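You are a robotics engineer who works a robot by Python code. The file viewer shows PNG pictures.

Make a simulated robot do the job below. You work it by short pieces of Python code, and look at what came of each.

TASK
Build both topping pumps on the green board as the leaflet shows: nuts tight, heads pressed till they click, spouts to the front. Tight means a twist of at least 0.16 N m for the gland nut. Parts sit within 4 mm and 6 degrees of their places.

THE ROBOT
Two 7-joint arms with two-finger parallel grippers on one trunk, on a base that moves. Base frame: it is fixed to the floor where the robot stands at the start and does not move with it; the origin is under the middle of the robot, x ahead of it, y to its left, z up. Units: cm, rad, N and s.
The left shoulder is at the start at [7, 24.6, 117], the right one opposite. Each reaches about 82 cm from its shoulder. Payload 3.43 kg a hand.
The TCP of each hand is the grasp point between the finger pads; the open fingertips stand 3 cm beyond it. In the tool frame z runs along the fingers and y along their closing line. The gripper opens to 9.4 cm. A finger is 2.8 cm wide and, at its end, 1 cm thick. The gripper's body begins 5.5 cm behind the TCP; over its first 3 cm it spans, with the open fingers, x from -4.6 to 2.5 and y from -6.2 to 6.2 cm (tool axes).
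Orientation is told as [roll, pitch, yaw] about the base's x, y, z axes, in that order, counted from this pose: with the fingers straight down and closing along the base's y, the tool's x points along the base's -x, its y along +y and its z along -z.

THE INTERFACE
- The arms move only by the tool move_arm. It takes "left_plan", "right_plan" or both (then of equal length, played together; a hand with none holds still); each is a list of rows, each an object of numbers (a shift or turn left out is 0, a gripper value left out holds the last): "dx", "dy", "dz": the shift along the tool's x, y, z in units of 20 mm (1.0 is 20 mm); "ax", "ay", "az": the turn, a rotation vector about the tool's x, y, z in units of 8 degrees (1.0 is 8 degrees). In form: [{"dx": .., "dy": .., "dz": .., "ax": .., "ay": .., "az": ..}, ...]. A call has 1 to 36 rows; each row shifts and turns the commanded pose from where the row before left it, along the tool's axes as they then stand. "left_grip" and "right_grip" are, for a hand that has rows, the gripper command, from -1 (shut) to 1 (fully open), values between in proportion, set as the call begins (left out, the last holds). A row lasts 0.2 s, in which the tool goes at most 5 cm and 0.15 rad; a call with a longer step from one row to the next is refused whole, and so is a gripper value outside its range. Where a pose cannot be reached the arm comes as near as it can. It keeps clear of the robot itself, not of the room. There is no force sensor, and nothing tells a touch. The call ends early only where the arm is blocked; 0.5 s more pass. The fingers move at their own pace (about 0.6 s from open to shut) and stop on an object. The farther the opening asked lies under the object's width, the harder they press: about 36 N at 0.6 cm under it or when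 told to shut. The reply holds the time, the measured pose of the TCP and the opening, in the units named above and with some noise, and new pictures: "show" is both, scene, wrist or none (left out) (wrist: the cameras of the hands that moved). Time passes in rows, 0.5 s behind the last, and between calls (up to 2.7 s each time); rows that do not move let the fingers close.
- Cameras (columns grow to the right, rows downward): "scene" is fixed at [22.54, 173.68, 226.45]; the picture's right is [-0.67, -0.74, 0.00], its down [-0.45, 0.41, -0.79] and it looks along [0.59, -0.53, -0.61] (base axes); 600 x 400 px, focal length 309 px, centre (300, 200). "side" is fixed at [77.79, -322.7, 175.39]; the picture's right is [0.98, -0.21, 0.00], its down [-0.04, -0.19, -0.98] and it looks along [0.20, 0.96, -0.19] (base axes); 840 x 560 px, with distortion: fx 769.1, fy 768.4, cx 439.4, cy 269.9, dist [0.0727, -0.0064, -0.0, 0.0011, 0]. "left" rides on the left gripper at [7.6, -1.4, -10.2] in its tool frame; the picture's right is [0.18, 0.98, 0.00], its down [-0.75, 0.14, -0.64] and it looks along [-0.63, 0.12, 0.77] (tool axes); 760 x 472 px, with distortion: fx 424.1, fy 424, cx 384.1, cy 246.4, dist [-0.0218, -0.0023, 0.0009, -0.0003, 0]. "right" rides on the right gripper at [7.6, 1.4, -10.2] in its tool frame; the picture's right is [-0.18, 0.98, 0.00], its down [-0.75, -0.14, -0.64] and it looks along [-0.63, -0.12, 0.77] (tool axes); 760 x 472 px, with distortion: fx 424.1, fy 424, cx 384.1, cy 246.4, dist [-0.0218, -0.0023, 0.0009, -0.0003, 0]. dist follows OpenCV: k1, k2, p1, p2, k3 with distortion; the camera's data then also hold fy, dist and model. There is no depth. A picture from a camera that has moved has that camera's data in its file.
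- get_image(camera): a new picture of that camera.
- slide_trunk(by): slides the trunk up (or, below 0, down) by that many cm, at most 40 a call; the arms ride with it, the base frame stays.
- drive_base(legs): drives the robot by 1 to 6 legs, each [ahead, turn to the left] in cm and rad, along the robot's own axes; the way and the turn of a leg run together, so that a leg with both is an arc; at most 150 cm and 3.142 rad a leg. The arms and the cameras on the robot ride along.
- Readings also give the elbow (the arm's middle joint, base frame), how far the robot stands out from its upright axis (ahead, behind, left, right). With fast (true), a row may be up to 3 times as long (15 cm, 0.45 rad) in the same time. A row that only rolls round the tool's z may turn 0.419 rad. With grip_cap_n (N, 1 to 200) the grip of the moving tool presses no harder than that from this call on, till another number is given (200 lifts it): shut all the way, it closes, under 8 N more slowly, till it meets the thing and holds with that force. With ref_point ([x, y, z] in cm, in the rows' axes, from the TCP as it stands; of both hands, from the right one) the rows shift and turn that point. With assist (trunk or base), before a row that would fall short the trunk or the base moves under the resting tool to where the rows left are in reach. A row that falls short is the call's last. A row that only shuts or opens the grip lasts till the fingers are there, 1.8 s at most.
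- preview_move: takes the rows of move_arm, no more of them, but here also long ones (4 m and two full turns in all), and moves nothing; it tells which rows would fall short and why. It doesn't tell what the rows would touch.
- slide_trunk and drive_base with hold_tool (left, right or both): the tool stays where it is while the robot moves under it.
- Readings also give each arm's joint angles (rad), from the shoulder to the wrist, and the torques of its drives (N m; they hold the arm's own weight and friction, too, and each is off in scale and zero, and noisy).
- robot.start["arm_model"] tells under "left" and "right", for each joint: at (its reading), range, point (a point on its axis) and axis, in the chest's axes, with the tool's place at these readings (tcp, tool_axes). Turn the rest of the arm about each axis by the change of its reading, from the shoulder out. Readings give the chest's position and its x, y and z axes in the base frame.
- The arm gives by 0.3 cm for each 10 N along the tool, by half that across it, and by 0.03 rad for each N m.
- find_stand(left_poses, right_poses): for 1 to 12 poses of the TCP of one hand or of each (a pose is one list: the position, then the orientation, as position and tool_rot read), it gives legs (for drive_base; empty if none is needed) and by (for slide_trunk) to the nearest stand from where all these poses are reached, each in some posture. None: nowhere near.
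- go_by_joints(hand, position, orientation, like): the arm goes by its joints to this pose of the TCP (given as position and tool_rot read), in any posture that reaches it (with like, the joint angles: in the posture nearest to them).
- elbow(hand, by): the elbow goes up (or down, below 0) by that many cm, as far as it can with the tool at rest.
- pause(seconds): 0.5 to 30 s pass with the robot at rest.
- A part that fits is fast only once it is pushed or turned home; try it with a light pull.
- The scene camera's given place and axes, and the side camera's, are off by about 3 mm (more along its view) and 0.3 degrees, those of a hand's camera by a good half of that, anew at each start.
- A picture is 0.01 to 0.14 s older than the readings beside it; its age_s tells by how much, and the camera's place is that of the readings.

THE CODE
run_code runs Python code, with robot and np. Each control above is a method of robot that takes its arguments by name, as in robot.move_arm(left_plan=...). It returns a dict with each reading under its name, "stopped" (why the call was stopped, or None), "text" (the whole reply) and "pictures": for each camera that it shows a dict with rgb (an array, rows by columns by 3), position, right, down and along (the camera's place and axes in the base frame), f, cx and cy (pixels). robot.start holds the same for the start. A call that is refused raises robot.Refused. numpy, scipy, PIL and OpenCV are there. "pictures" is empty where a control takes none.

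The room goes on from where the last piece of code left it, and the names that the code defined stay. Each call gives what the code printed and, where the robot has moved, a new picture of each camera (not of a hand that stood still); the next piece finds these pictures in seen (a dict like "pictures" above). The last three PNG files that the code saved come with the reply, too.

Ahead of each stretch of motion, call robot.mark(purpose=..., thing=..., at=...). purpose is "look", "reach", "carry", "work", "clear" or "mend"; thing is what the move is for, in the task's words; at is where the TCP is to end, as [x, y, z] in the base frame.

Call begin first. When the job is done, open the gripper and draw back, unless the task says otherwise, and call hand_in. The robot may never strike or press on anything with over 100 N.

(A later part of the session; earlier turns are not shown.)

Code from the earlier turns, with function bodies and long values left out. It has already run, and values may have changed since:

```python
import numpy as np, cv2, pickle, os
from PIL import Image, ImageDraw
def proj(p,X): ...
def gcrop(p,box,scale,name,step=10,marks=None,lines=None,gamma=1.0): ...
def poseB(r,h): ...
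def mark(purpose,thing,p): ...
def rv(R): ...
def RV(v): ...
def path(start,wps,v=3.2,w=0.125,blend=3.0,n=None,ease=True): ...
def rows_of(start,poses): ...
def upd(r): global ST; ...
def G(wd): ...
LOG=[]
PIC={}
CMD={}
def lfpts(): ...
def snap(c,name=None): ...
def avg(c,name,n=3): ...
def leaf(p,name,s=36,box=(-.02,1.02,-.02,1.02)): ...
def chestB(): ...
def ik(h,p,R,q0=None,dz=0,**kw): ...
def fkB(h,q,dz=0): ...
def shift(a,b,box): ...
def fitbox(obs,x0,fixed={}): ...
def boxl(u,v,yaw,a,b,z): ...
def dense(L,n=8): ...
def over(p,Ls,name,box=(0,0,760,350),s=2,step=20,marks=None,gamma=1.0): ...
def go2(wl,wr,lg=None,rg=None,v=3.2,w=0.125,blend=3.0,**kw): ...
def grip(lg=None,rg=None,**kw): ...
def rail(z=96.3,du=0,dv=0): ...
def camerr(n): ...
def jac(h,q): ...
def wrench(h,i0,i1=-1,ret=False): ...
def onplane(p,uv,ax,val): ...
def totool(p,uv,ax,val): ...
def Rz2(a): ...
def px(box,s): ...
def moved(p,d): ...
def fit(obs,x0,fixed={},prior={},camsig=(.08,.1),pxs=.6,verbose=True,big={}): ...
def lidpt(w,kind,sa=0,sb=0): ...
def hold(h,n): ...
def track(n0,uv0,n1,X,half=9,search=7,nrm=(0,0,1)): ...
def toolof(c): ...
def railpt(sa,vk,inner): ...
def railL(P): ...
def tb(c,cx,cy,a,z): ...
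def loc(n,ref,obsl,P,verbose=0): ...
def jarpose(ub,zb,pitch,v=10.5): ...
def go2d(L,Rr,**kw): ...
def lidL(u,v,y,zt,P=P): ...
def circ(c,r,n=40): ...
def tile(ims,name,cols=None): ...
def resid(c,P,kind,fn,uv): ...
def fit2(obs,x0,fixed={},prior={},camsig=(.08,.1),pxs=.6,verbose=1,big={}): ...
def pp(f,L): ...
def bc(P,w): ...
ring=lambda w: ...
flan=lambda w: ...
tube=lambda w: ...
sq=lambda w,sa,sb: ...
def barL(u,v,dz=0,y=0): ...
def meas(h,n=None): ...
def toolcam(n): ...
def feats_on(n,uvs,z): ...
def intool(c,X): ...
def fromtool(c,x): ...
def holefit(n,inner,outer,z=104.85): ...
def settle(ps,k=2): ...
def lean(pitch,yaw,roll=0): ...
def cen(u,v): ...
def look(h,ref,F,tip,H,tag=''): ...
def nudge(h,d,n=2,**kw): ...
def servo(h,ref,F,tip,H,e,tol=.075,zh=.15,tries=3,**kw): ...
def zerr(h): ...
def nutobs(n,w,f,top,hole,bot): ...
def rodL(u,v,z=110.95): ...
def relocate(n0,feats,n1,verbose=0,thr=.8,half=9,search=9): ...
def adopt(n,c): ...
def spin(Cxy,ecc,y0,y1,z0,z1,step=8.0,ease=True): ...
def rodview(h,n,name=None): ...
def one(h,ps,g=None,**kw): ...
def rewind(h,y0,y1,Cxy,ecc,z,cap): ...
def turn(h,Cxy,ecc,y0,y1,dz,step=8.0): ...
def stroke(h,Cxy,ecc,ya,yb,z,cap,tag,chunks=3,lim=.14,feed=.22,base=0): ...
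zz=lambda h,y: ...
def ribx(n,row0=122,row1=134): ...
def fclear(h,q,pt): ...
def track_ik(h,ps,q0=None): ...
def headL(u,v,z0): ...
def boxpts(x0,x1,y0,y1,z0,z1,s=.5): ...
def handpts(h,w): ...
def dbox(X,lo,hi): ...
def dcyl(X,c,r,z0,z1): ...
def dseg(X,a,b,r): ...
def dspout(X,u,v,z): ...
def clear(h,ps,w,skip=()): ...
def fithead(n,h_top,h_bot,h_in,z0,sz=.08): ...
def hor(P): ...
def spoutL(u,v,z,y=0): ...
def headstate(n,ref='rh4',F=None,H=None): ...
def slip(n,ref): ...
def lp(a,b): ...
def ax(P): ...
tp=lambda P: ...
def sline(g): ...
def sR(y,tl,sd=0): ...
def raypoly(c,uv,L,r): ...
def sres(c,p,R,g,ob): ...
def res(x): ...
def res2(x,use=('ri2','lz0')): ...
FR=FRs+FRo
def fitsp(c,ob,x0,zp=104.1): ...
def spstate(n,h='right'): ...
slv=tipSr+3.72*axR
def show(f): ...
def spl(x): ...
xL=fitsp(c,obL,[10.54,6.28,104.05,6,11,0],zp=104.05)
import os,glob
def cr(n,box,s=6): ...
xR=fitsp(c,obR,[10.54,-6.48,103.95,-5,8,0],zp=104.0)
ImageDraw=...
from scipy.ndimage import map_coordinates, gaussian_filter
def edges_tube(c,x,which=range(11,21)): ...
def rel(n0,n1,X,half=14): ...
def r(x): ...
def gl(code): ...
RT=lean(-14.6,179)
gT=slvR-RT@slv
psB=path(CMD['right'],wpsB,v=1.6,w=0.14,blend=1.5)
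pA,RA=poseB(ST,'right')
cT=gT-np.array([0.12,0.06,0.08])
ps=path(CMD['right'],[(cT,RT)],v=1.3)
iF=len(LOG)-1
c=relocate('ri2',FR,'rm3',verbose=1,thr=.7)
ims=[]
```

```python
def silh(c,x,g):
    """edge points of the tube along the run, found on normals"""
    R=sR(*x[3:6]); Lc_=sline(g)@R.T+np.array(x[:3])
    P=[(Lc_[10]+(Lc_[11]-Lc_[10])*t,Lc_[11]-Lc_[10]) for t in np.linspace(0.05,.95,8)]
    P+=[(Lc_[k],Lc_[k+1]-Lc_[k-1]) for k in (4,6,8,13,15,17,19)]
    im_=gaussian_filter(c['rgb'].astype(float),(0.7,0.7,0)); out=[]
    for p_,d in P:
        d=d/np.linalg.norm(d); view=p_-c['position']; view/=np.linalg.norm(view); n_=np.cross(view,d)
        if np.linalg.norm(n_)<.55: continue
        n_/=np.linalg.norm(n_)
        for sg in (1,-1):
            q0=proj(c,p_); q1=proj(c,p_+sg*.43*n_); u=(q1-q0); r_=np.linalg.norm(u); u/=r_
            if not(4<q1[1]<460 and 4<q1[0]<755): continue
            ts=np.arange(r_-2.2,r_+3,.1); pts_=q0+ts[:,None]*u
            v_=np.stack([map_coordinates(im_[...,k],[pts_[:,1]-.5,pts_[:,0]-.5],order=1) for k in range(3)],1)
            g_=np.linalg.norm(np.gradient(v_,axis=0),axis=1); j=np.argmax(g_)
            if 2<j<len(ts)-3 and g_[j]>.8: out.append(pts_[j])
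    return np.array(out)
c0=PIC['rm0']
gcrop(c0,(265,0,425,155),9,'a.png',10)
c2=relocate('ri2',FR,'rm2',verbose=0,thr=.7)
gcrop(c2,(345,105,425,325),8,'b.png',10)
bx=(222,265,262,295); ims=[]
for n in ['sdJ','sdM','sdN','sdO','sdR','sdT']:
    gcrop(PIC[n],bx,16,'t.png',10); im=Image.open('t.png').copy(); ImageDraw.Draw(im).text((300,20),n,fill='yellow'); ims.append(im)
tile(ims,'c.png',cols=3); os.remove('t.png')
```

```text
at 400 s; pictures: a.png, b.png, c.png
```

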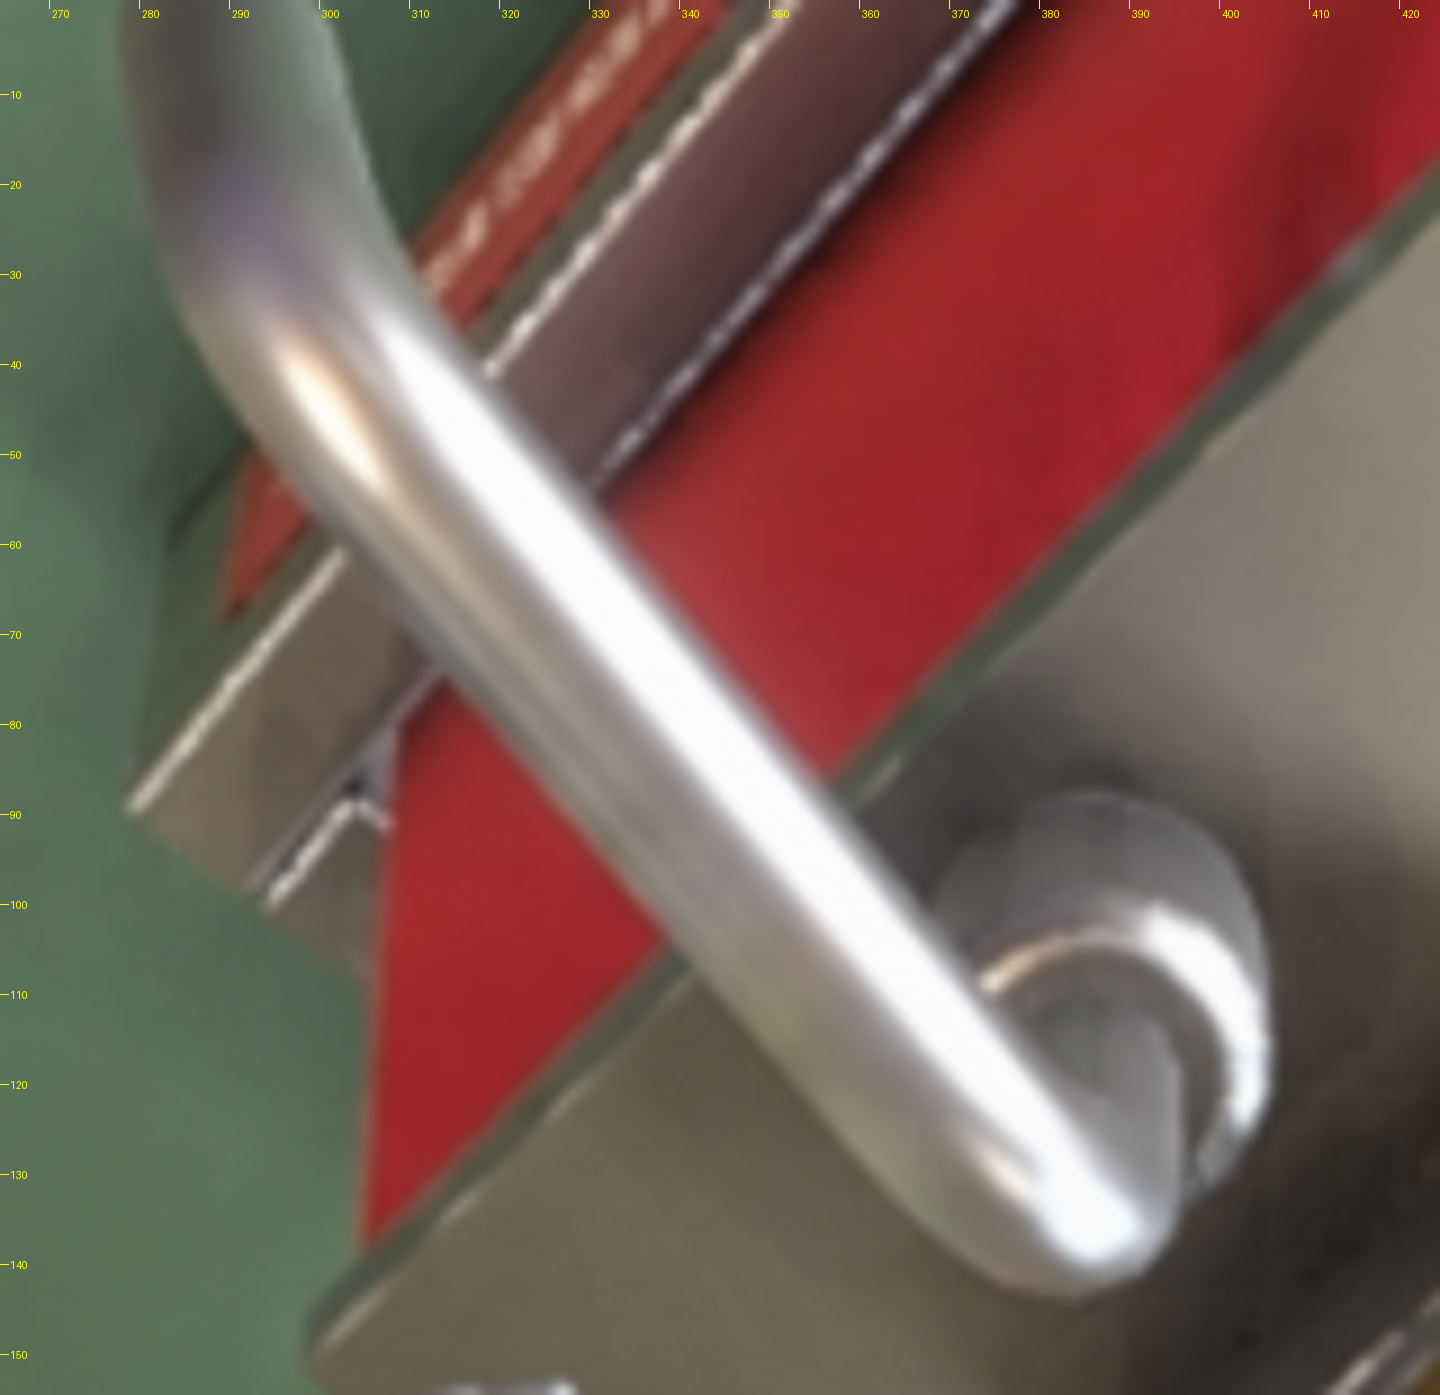

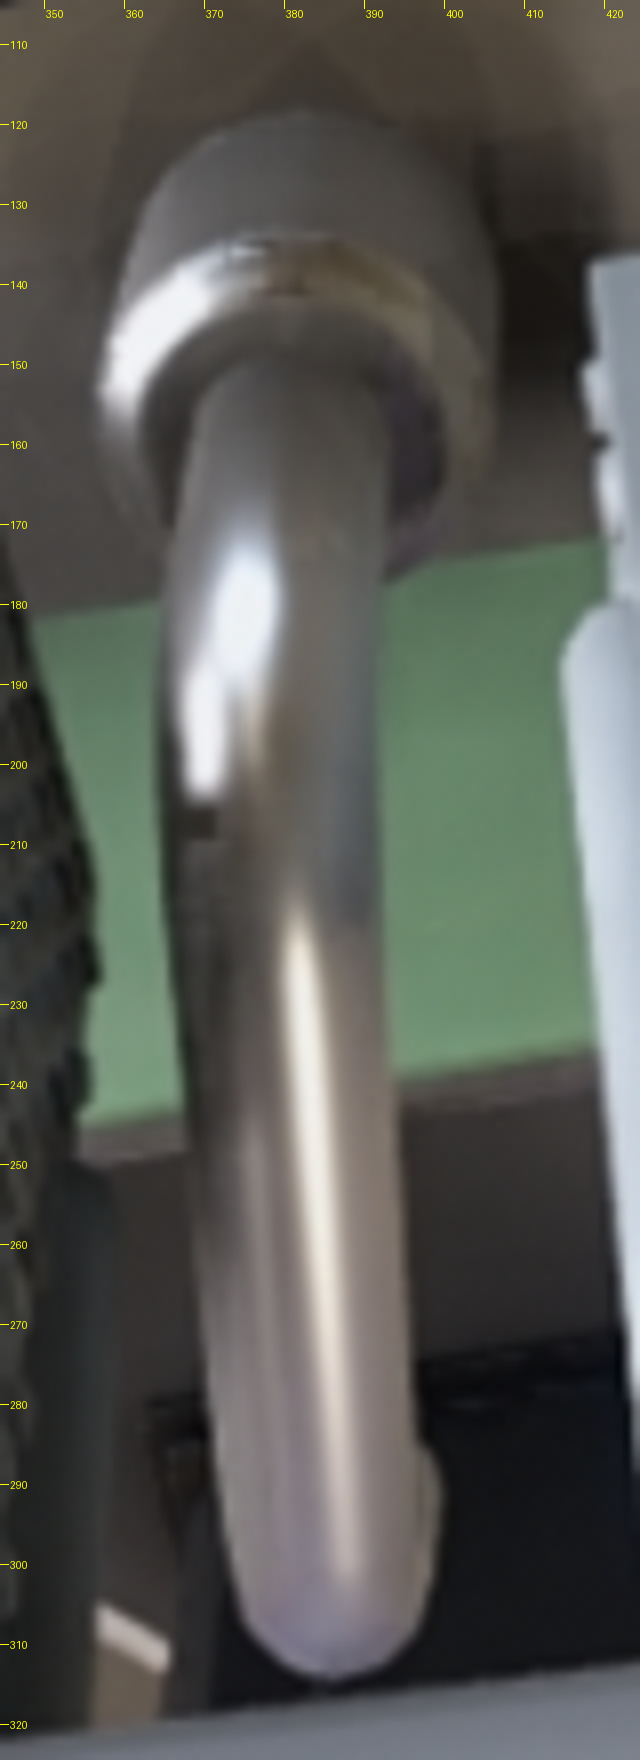

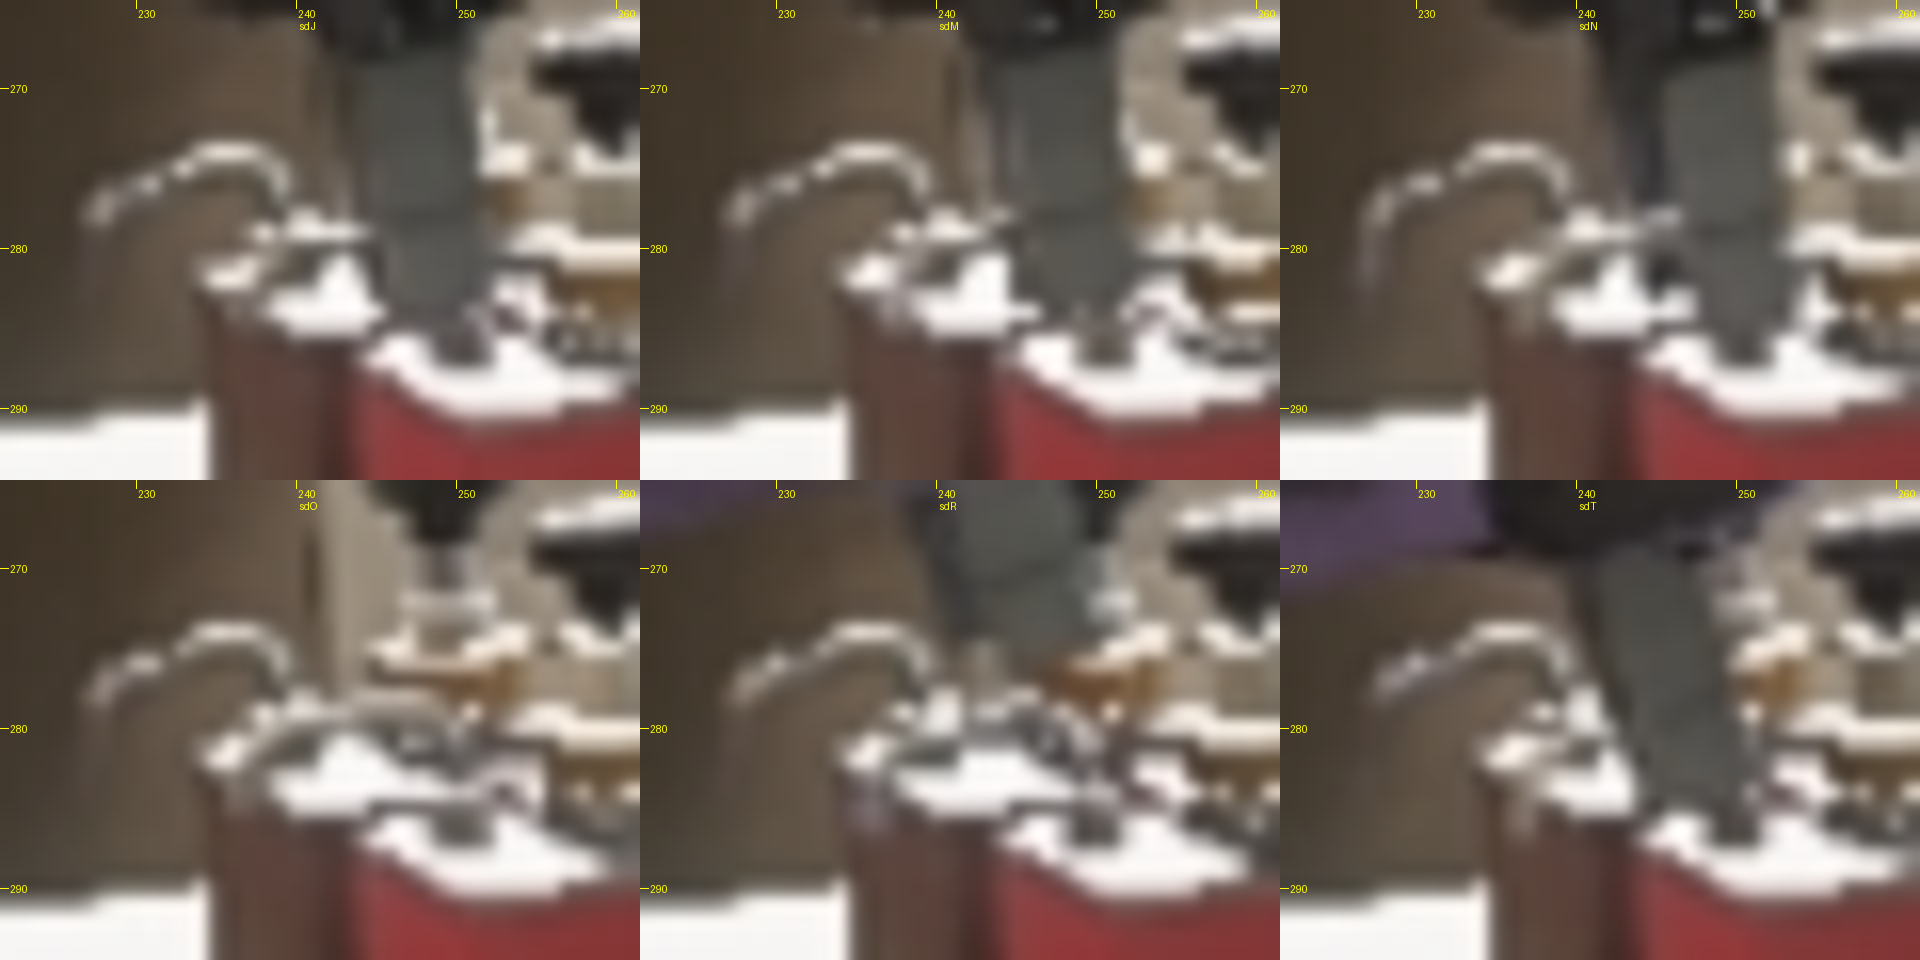

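```python
pC,RC=CMD['right']; off=toolof(c)[0]-pC; print(off)
piv=np.array([11.05,-6.44,103.5])-off
psU=[]
for t in [.15,.4,.65,.88,1.0]:
    Rr_=RV(np.radians([0,11.3*t,0])); psU.append((piv+Rr_@(pC-piv)+np.array([0.03,0,-0.2])*t*t,Rr_@RC))
print(psU[-1][0],np.abs(psU[-1][1]-lean(-3.3,179)).max())
assert np.abs(psU[-1][1]-lean(-3.3,179)).max()<1e-6
pv=robot.preview_move(right_plan=rows_of(CMD['right'],psU))['text'][:200]; print(pv); assert 'every row' in pv
clear('right',psU,0.85,skip=('spL','spR','spL2'))
mark('mend','strawberry spout',psU[-1][0])
one('right',psU)
avg('right','rm4'); avg('side','sdU',4)
wrench('right',iF)
c=relocate('ri2',FR,'rm4',verbose=1,thr=.7); print(toolof(c)[0],toolof(c)[0]-CMD['right'][0],zerr('right'),ST['right_gripper_width'])
ims=[]
for n in ['sdM','sdT','sdU']:
    gcrop(PIC[n],bx,16,'t.png',10); im=Image.open('t.png').copy(); ImageDraw.Draw(im).text((300,20),n,fill='yellow'); ims.append(im)
tile(ims,'c.png',cols=3); os.remove('t.png')
```

```text
[0.088 0.03  0.091]
[  9.904  -6.457 108.78 ] 1.1102230246251565e-16
every row is in reach
right [((0.88, 4), ('fing', 'nutR')), ((1.75, 0), ('fing', 'lids')), ((1.85, 4), ('body', 'headR')), ((1.92, 4), ('fing', 'headR')), ((1.95, 4), ('body', 'rodR')), ((2.1, 4), ('fing', 'rodR'))]
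right dtq [ 1.82 -0.53  0.29 -0.72  0.13 -0.15 -0.01] F [-1.3 -1.4 -3.1] M [ 0.55 -0.48  0.02]
tracked 5 of 9 [0.3 0.2 0.9 0.5 0.5]
[  9.974  -6.514 108.882] [ 0.07  -0.057  0.102] [-0.038  0.031  0.064] 0.84
at 401 s; pictures: scene, right, side, c.png
```

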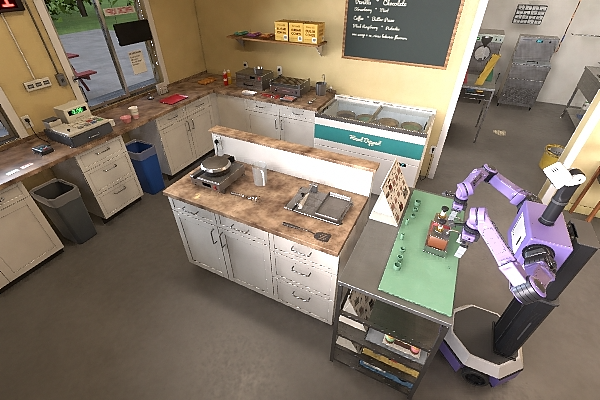

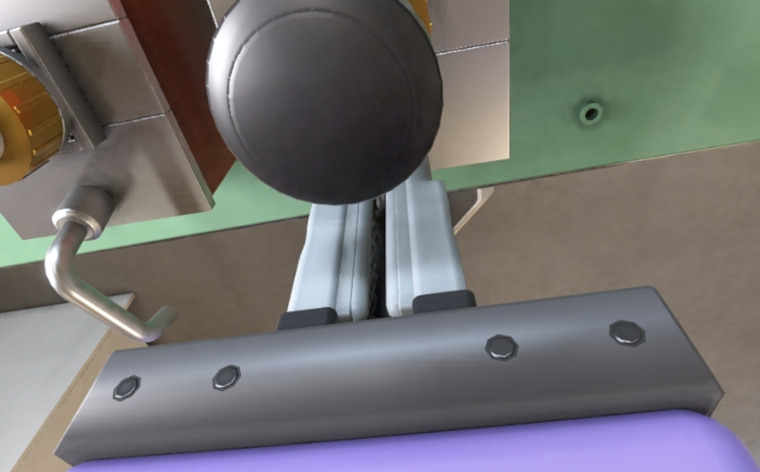

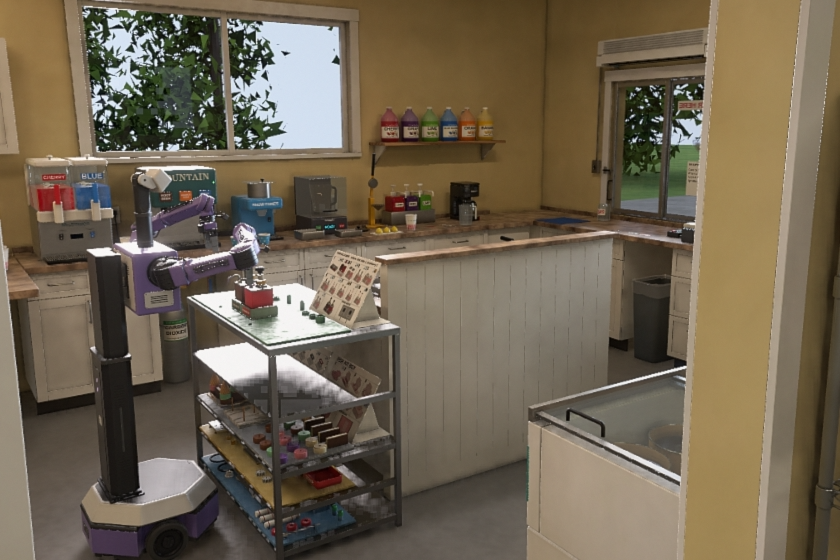

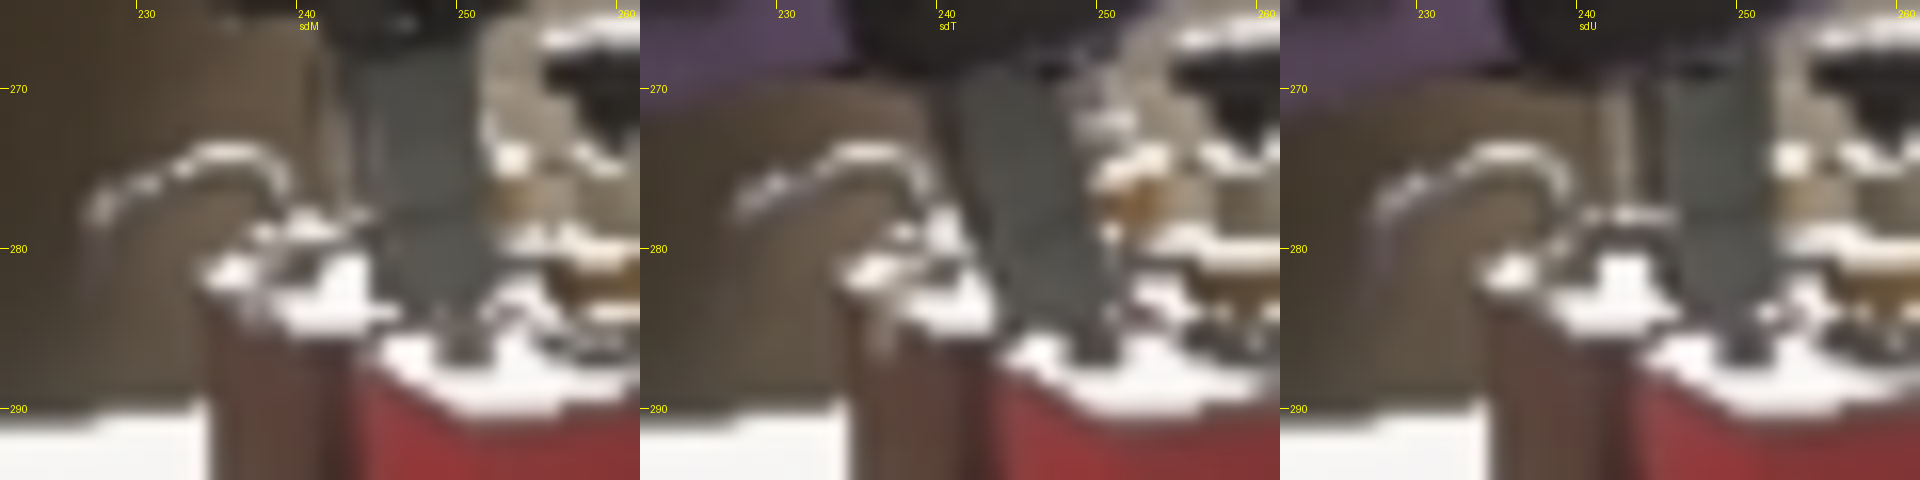

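```python
pU=CMD['right'][0].copy(); RU=CMD['right'][1]
mark('work','strawberry spout',pU+[0.02,0.08,-0.1])
nudge('right',[0.02,0.08,-0.55],n=2)
avg('right','rm5'); avg('side','sdV',4)
wrench('right',iF)
c=relocate('ri2',FR,'rm5',verbose=1,thr=.7); print(toolof(c)[0],toolof(c)[0]-CMD['right'][0],zerr('right'),ST['right_gripper_width'])
ims=[]
for n in ['sdM','sdU','sdV']:
    gcrop(PIC[n],bx,16,'t.png',10); im=Image.open('t.png').copy(); ImageDraw.Draw(im).text((300,20),n,fill='yellow'); ims.append(im)
tile(ims,'c.png',cols=3); os.remove('t.png')
for nm,b_ in dict(ring=(570,95,612,135),lidR=(490,135,530,175),lidL=(195,190,230,225)).items(): print(nm,shift(PIC['rm4'],PIC['rm5'],b_))
```

```text
right dtq [-1.16 -0.89 -2.51  0.35 -0.07  0.1   0.  ] F [-1.1 -1.9  6.5] M [ 0.21 -0.01  0.02]
tracked 5 of 9 [0.4 0.3 1.  0.3 0.5]
[  9.934  -6.481 108.805] [ 0.009 -0.105  0.575] [-0.126 -0.098  0.587] 0.85
ring [0.855 1.585]
lidR [1.041 0.481]
lidL [-0.273  0.899]
at 402 s; pictures: scene, side, c.png
```

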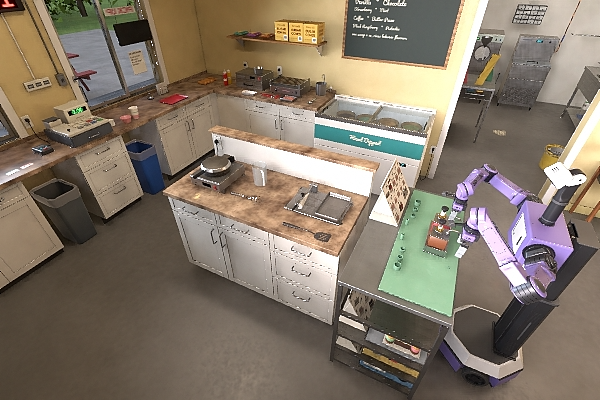

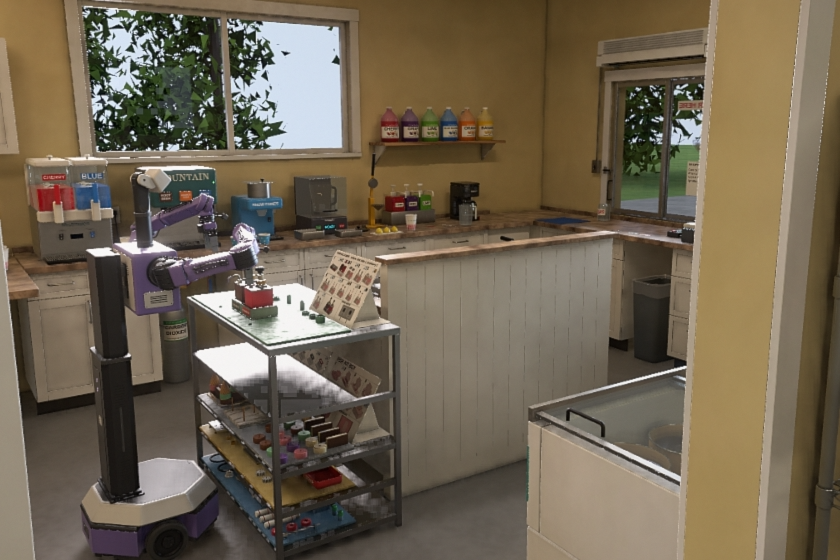

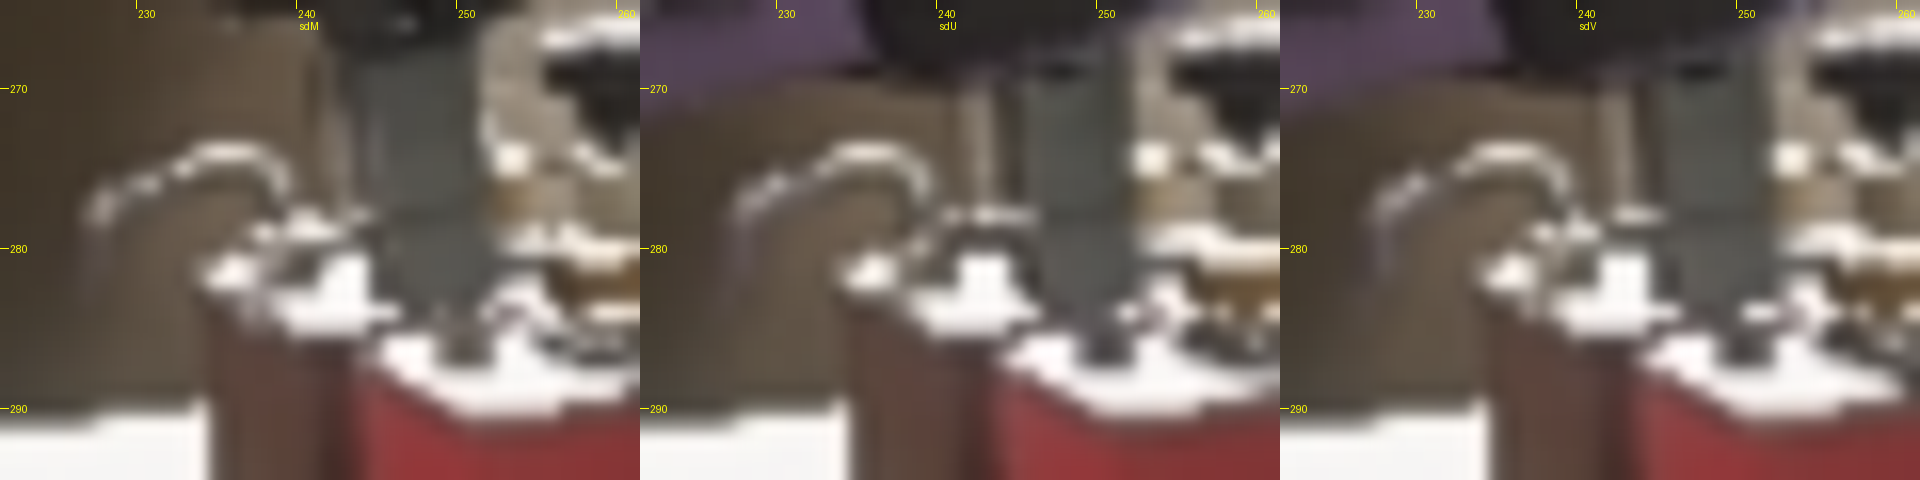

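```python
mark('clear','strawberry spout',CMD['right'][0]+[0.1,0,0.42])
nudge('right',[0.10,0.0,0.42],n=2)
avg('right','rm6',1); avg('side','sdW',3)
wrench('right',iF)
c=relocate('ri2',FR,'rm6',verbose=0,thr=.7); print(toolof(c)[0],toolof(c)[0]-CMD['right'][0])
one('right',[CMD['right']],g=G(2.6))
TS=[]
for i in range(12):
    snap('right',f'w{i}'); snap('side',f'ws{i}'); TS.append(ST['time_s'])
    if i<11:
        r_=robot.pause(seconds=0.5 if i<6 else 1.0); upd(r_)
print(TS)
ims=[]
for i in range(12):
    a_=Image.fromarray(PIC[f'w{i}']['rgb']).crop((345,180,425,330)).resize((160,300),Image.BICUBIC)
    b_=Image.fromarray(PIC[f'ws{i}']['rgb']).crop((230,272,256,292)).resize((312,240),Image.BICUBIC)
    im=Image.new('RGB',(475,300)); im.paste(a_,(0,0)); im.paste(b_,(160,0)); ImageDraw.Draw(im).text((200,270),str(TS[i]),fill='yellow'); ims.append(im)
    print(i,shift(PIC['w0'],PIC[f'w{i}'],(375,290,425,322)),shift(PIC['w0'],PIC[f'w{i}'],(570,95,612,135)))
tile(ims,'a.png',cols=4)
```

```text
right dtq [ 0.5  -0.57 -0.98 -1.25 -0.35 -0.16 -0.06] F [-4.5 -2.4  1.2] M [ 0.47 -0.47 -0.03]
[  9.97   -6.485 108.801] [-0.054 -0.108  0.151]
[403.4, 404.2, 405.0, 405.6, 406.4, 407.2, 408.0, 409.3, 410.6, 411.6, 412.6, 413.6]
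0 [-0. -0.] [0. 0.]
1 [0.528 0.129] [0.199 0.482]
2 [ 1.76  -0.133] [0.219 0.341]
3 [ 1.951 -0.074] [0.236 0.38 ]
4 [ 3.737 -0.455] [0.181 0.434]
5 [ 5.721 -0.533] [0.197 0.382]
6 [ 5.968 -0.668] [0.198 0.372]
7 [ 6.344 -0.774] [0.245 0.376]
8 [ 6.868 -0.964] [0.21  0.413]
9 [ 6.899 -0.978] [0.191 0.388]
10 [ 6.878 -0.979] [0.217 0.393]
11 [ 6.872 -0.974] [0.21 0.41]
at 414 s; pictures: scene, right, side, a.png
```

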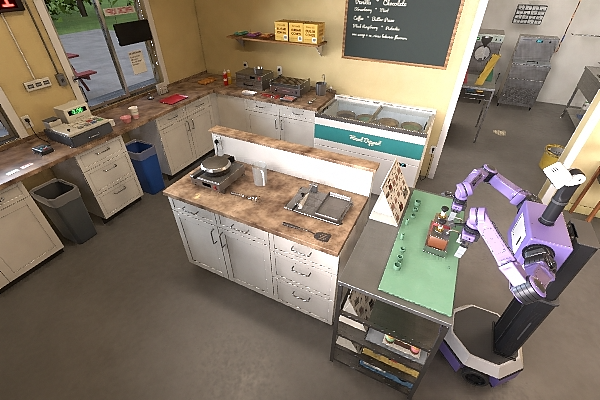

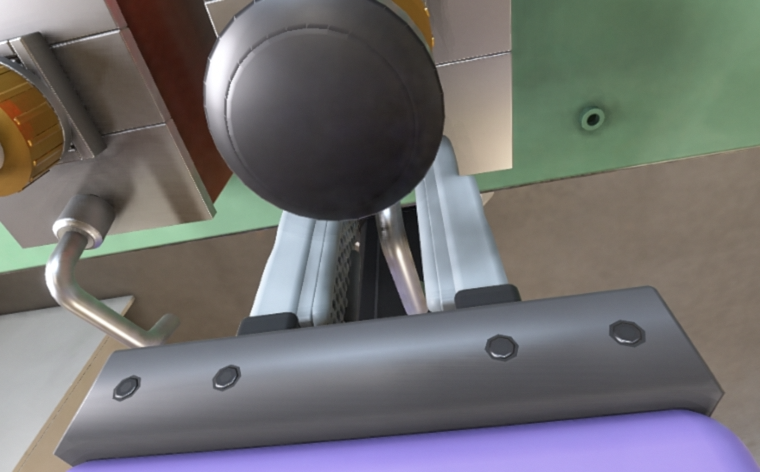

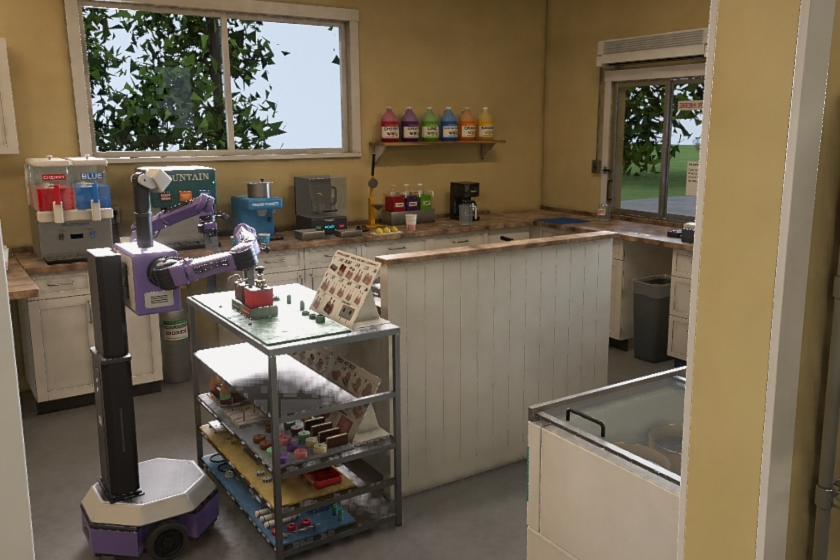

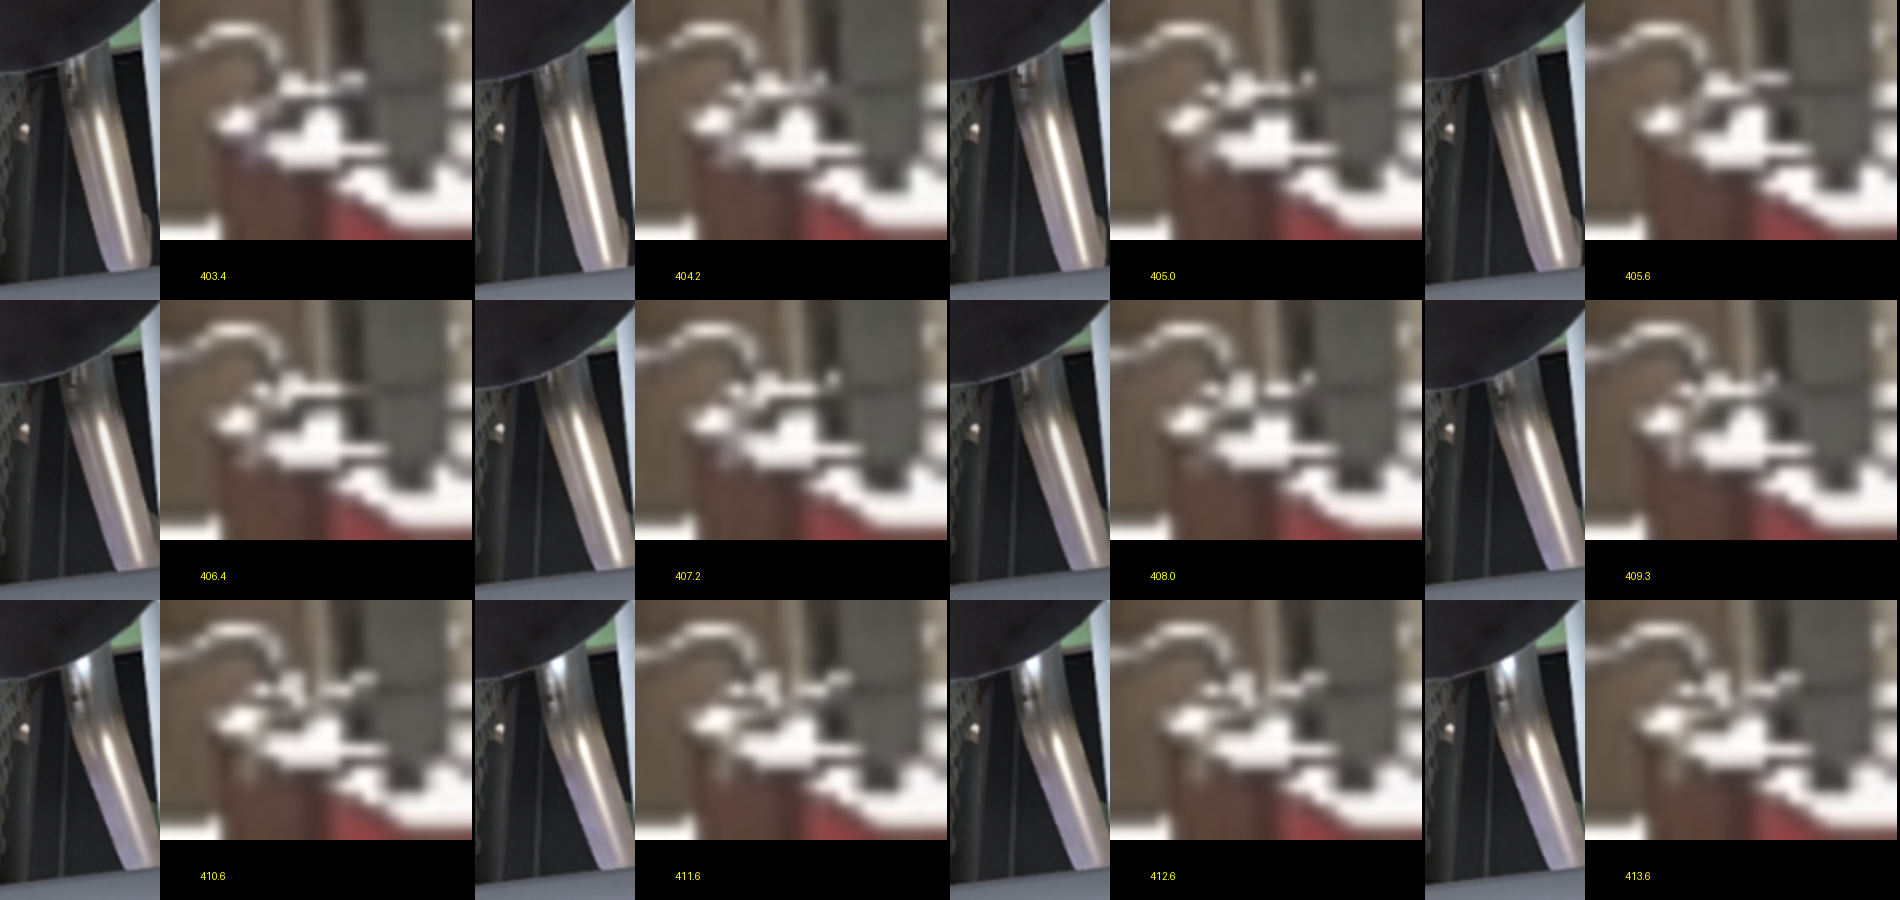

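```python
pC,RC=CMD['right']; tg_=pC+np.array([-0.3,0.0,0.3])
mark('mend','strawberry spout',tg_)
one('right',[(tg_,RC),(tg_,RC),(tg_,RC)],g=-1)
avg('right','rm7',1); avg('side','sdX',3); wrench('right',iF)
c=relocate('ri2',FR,'rm7',verbose=0,thr=.7); print(toolof(c)[0],ST['right_gripper_width'])
mark('clear','strawberry spout',tg_)
one('right',[CMD['right']],g=G(2.6))
def watch(n,dt,h='right',hb=(345,180,425,330),sb=(230,272,256,292),tb=(375,285,425,312)):
    TS=[]; ims=[]
    for i in range(n):
        snap(h,f'w{i}'); snap('side',f'ws{i}'); TS.append(ST['time_s'])
        a_=Image.fromarray(PIC[f'w{i}']['rgb']).crop(hb).resize((160,300),Image.BICUBIC)
        b_=Image.fromarray(PIC[f'ws{i}']['rgb']).crop(sb).resize((312,240),Image.BICUBIC)
        im=Image.new('RGB',(475,300)); im.paste(a_,(0,0)); im.paste(b_,(160,0)); ImageDraw.Draw(im).text((200,270),str(TS[i]),fill='yellow'); ims.append(im)
        try: print(TS[-1],shift(PIC['w0'],PIC[f'w{i}'],tb))
        except Exception as e_: print(TS[-1],'?')
        if i<n-1: upd(robot.pause(seconds=dt))
    tile(ims,'a.png',cols=4)
watch(8,0.5)
```

```text
right dtq [ 0.84 -0.34  0.4  -0.32  0.33 -0.04 -0.04] F [-0.1 -0.6 -2.5] M [ 0.3  -0.43 -0.02]
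[  9.867  -6.359 108.912] 0.97
415.4 [-0. -0.]
415.9 [0.028 0.07 ]
416.5 [-0.125  0.028]
417.0 [-0.137  0.063]
417.5 [-0.142  0.031]
418.0 [-0.143  0.023]
418.5 [-0.089  0.033]
419.0 [-0.091  0.046]
at 419 s; pictures: scene, right, side, a.png
```

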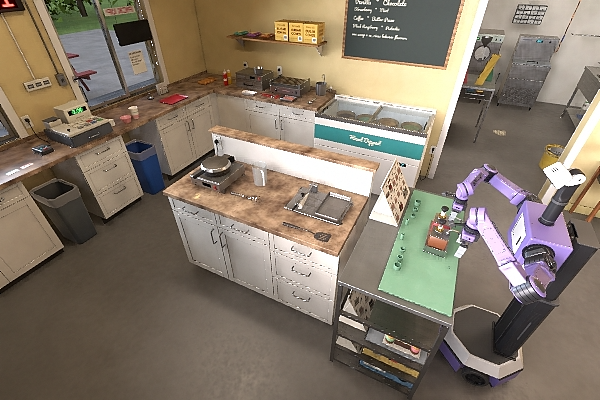

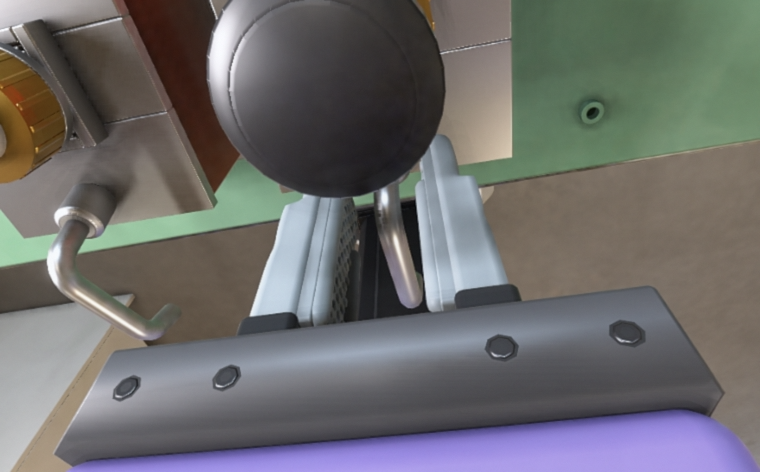

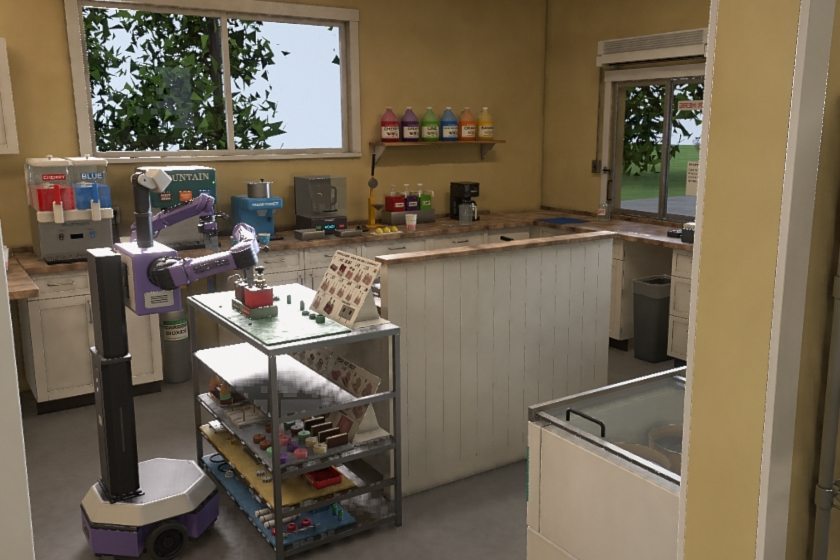

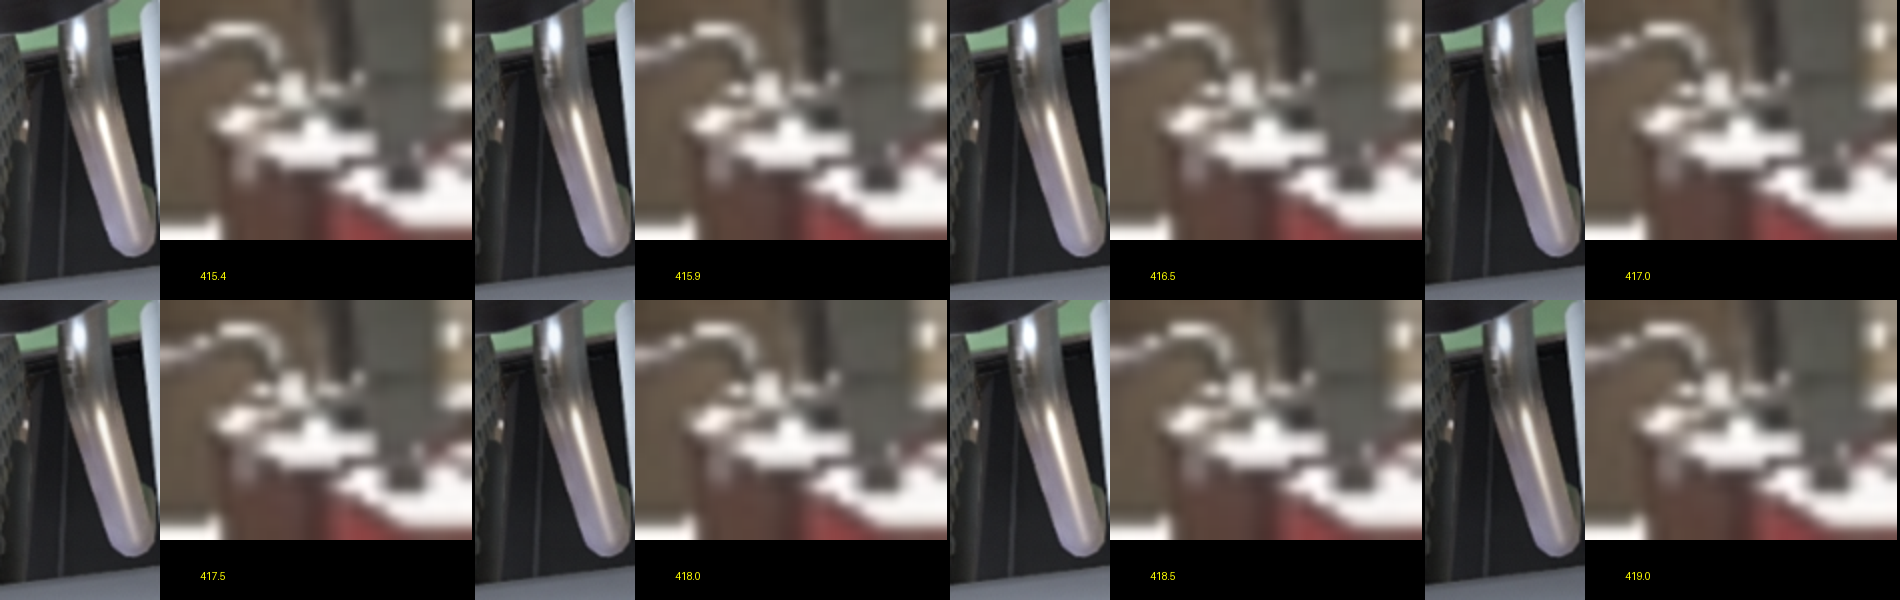

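```python
avg('right','rm8',4)
c=relocate('ri2',FR,'rm8',verbose=1,thr=.7); print(toolof(c)[0])
gcrop(c,(355,165,445,320),10,'a.png',10)
over(c,[spl([10.47,-6.44,104.02,y_,10.5,0])[0] for y_ in (-6,-1,4)],'b.png',box=(355,165,445,320),s=10)
```

```text
tracked 6 of 9 [1.1 0.6 0.1 0.9 0.9 0.5]
[  9.881  -6.349 108.9  ]
at 419 s; pictures: a.png, b.png
```

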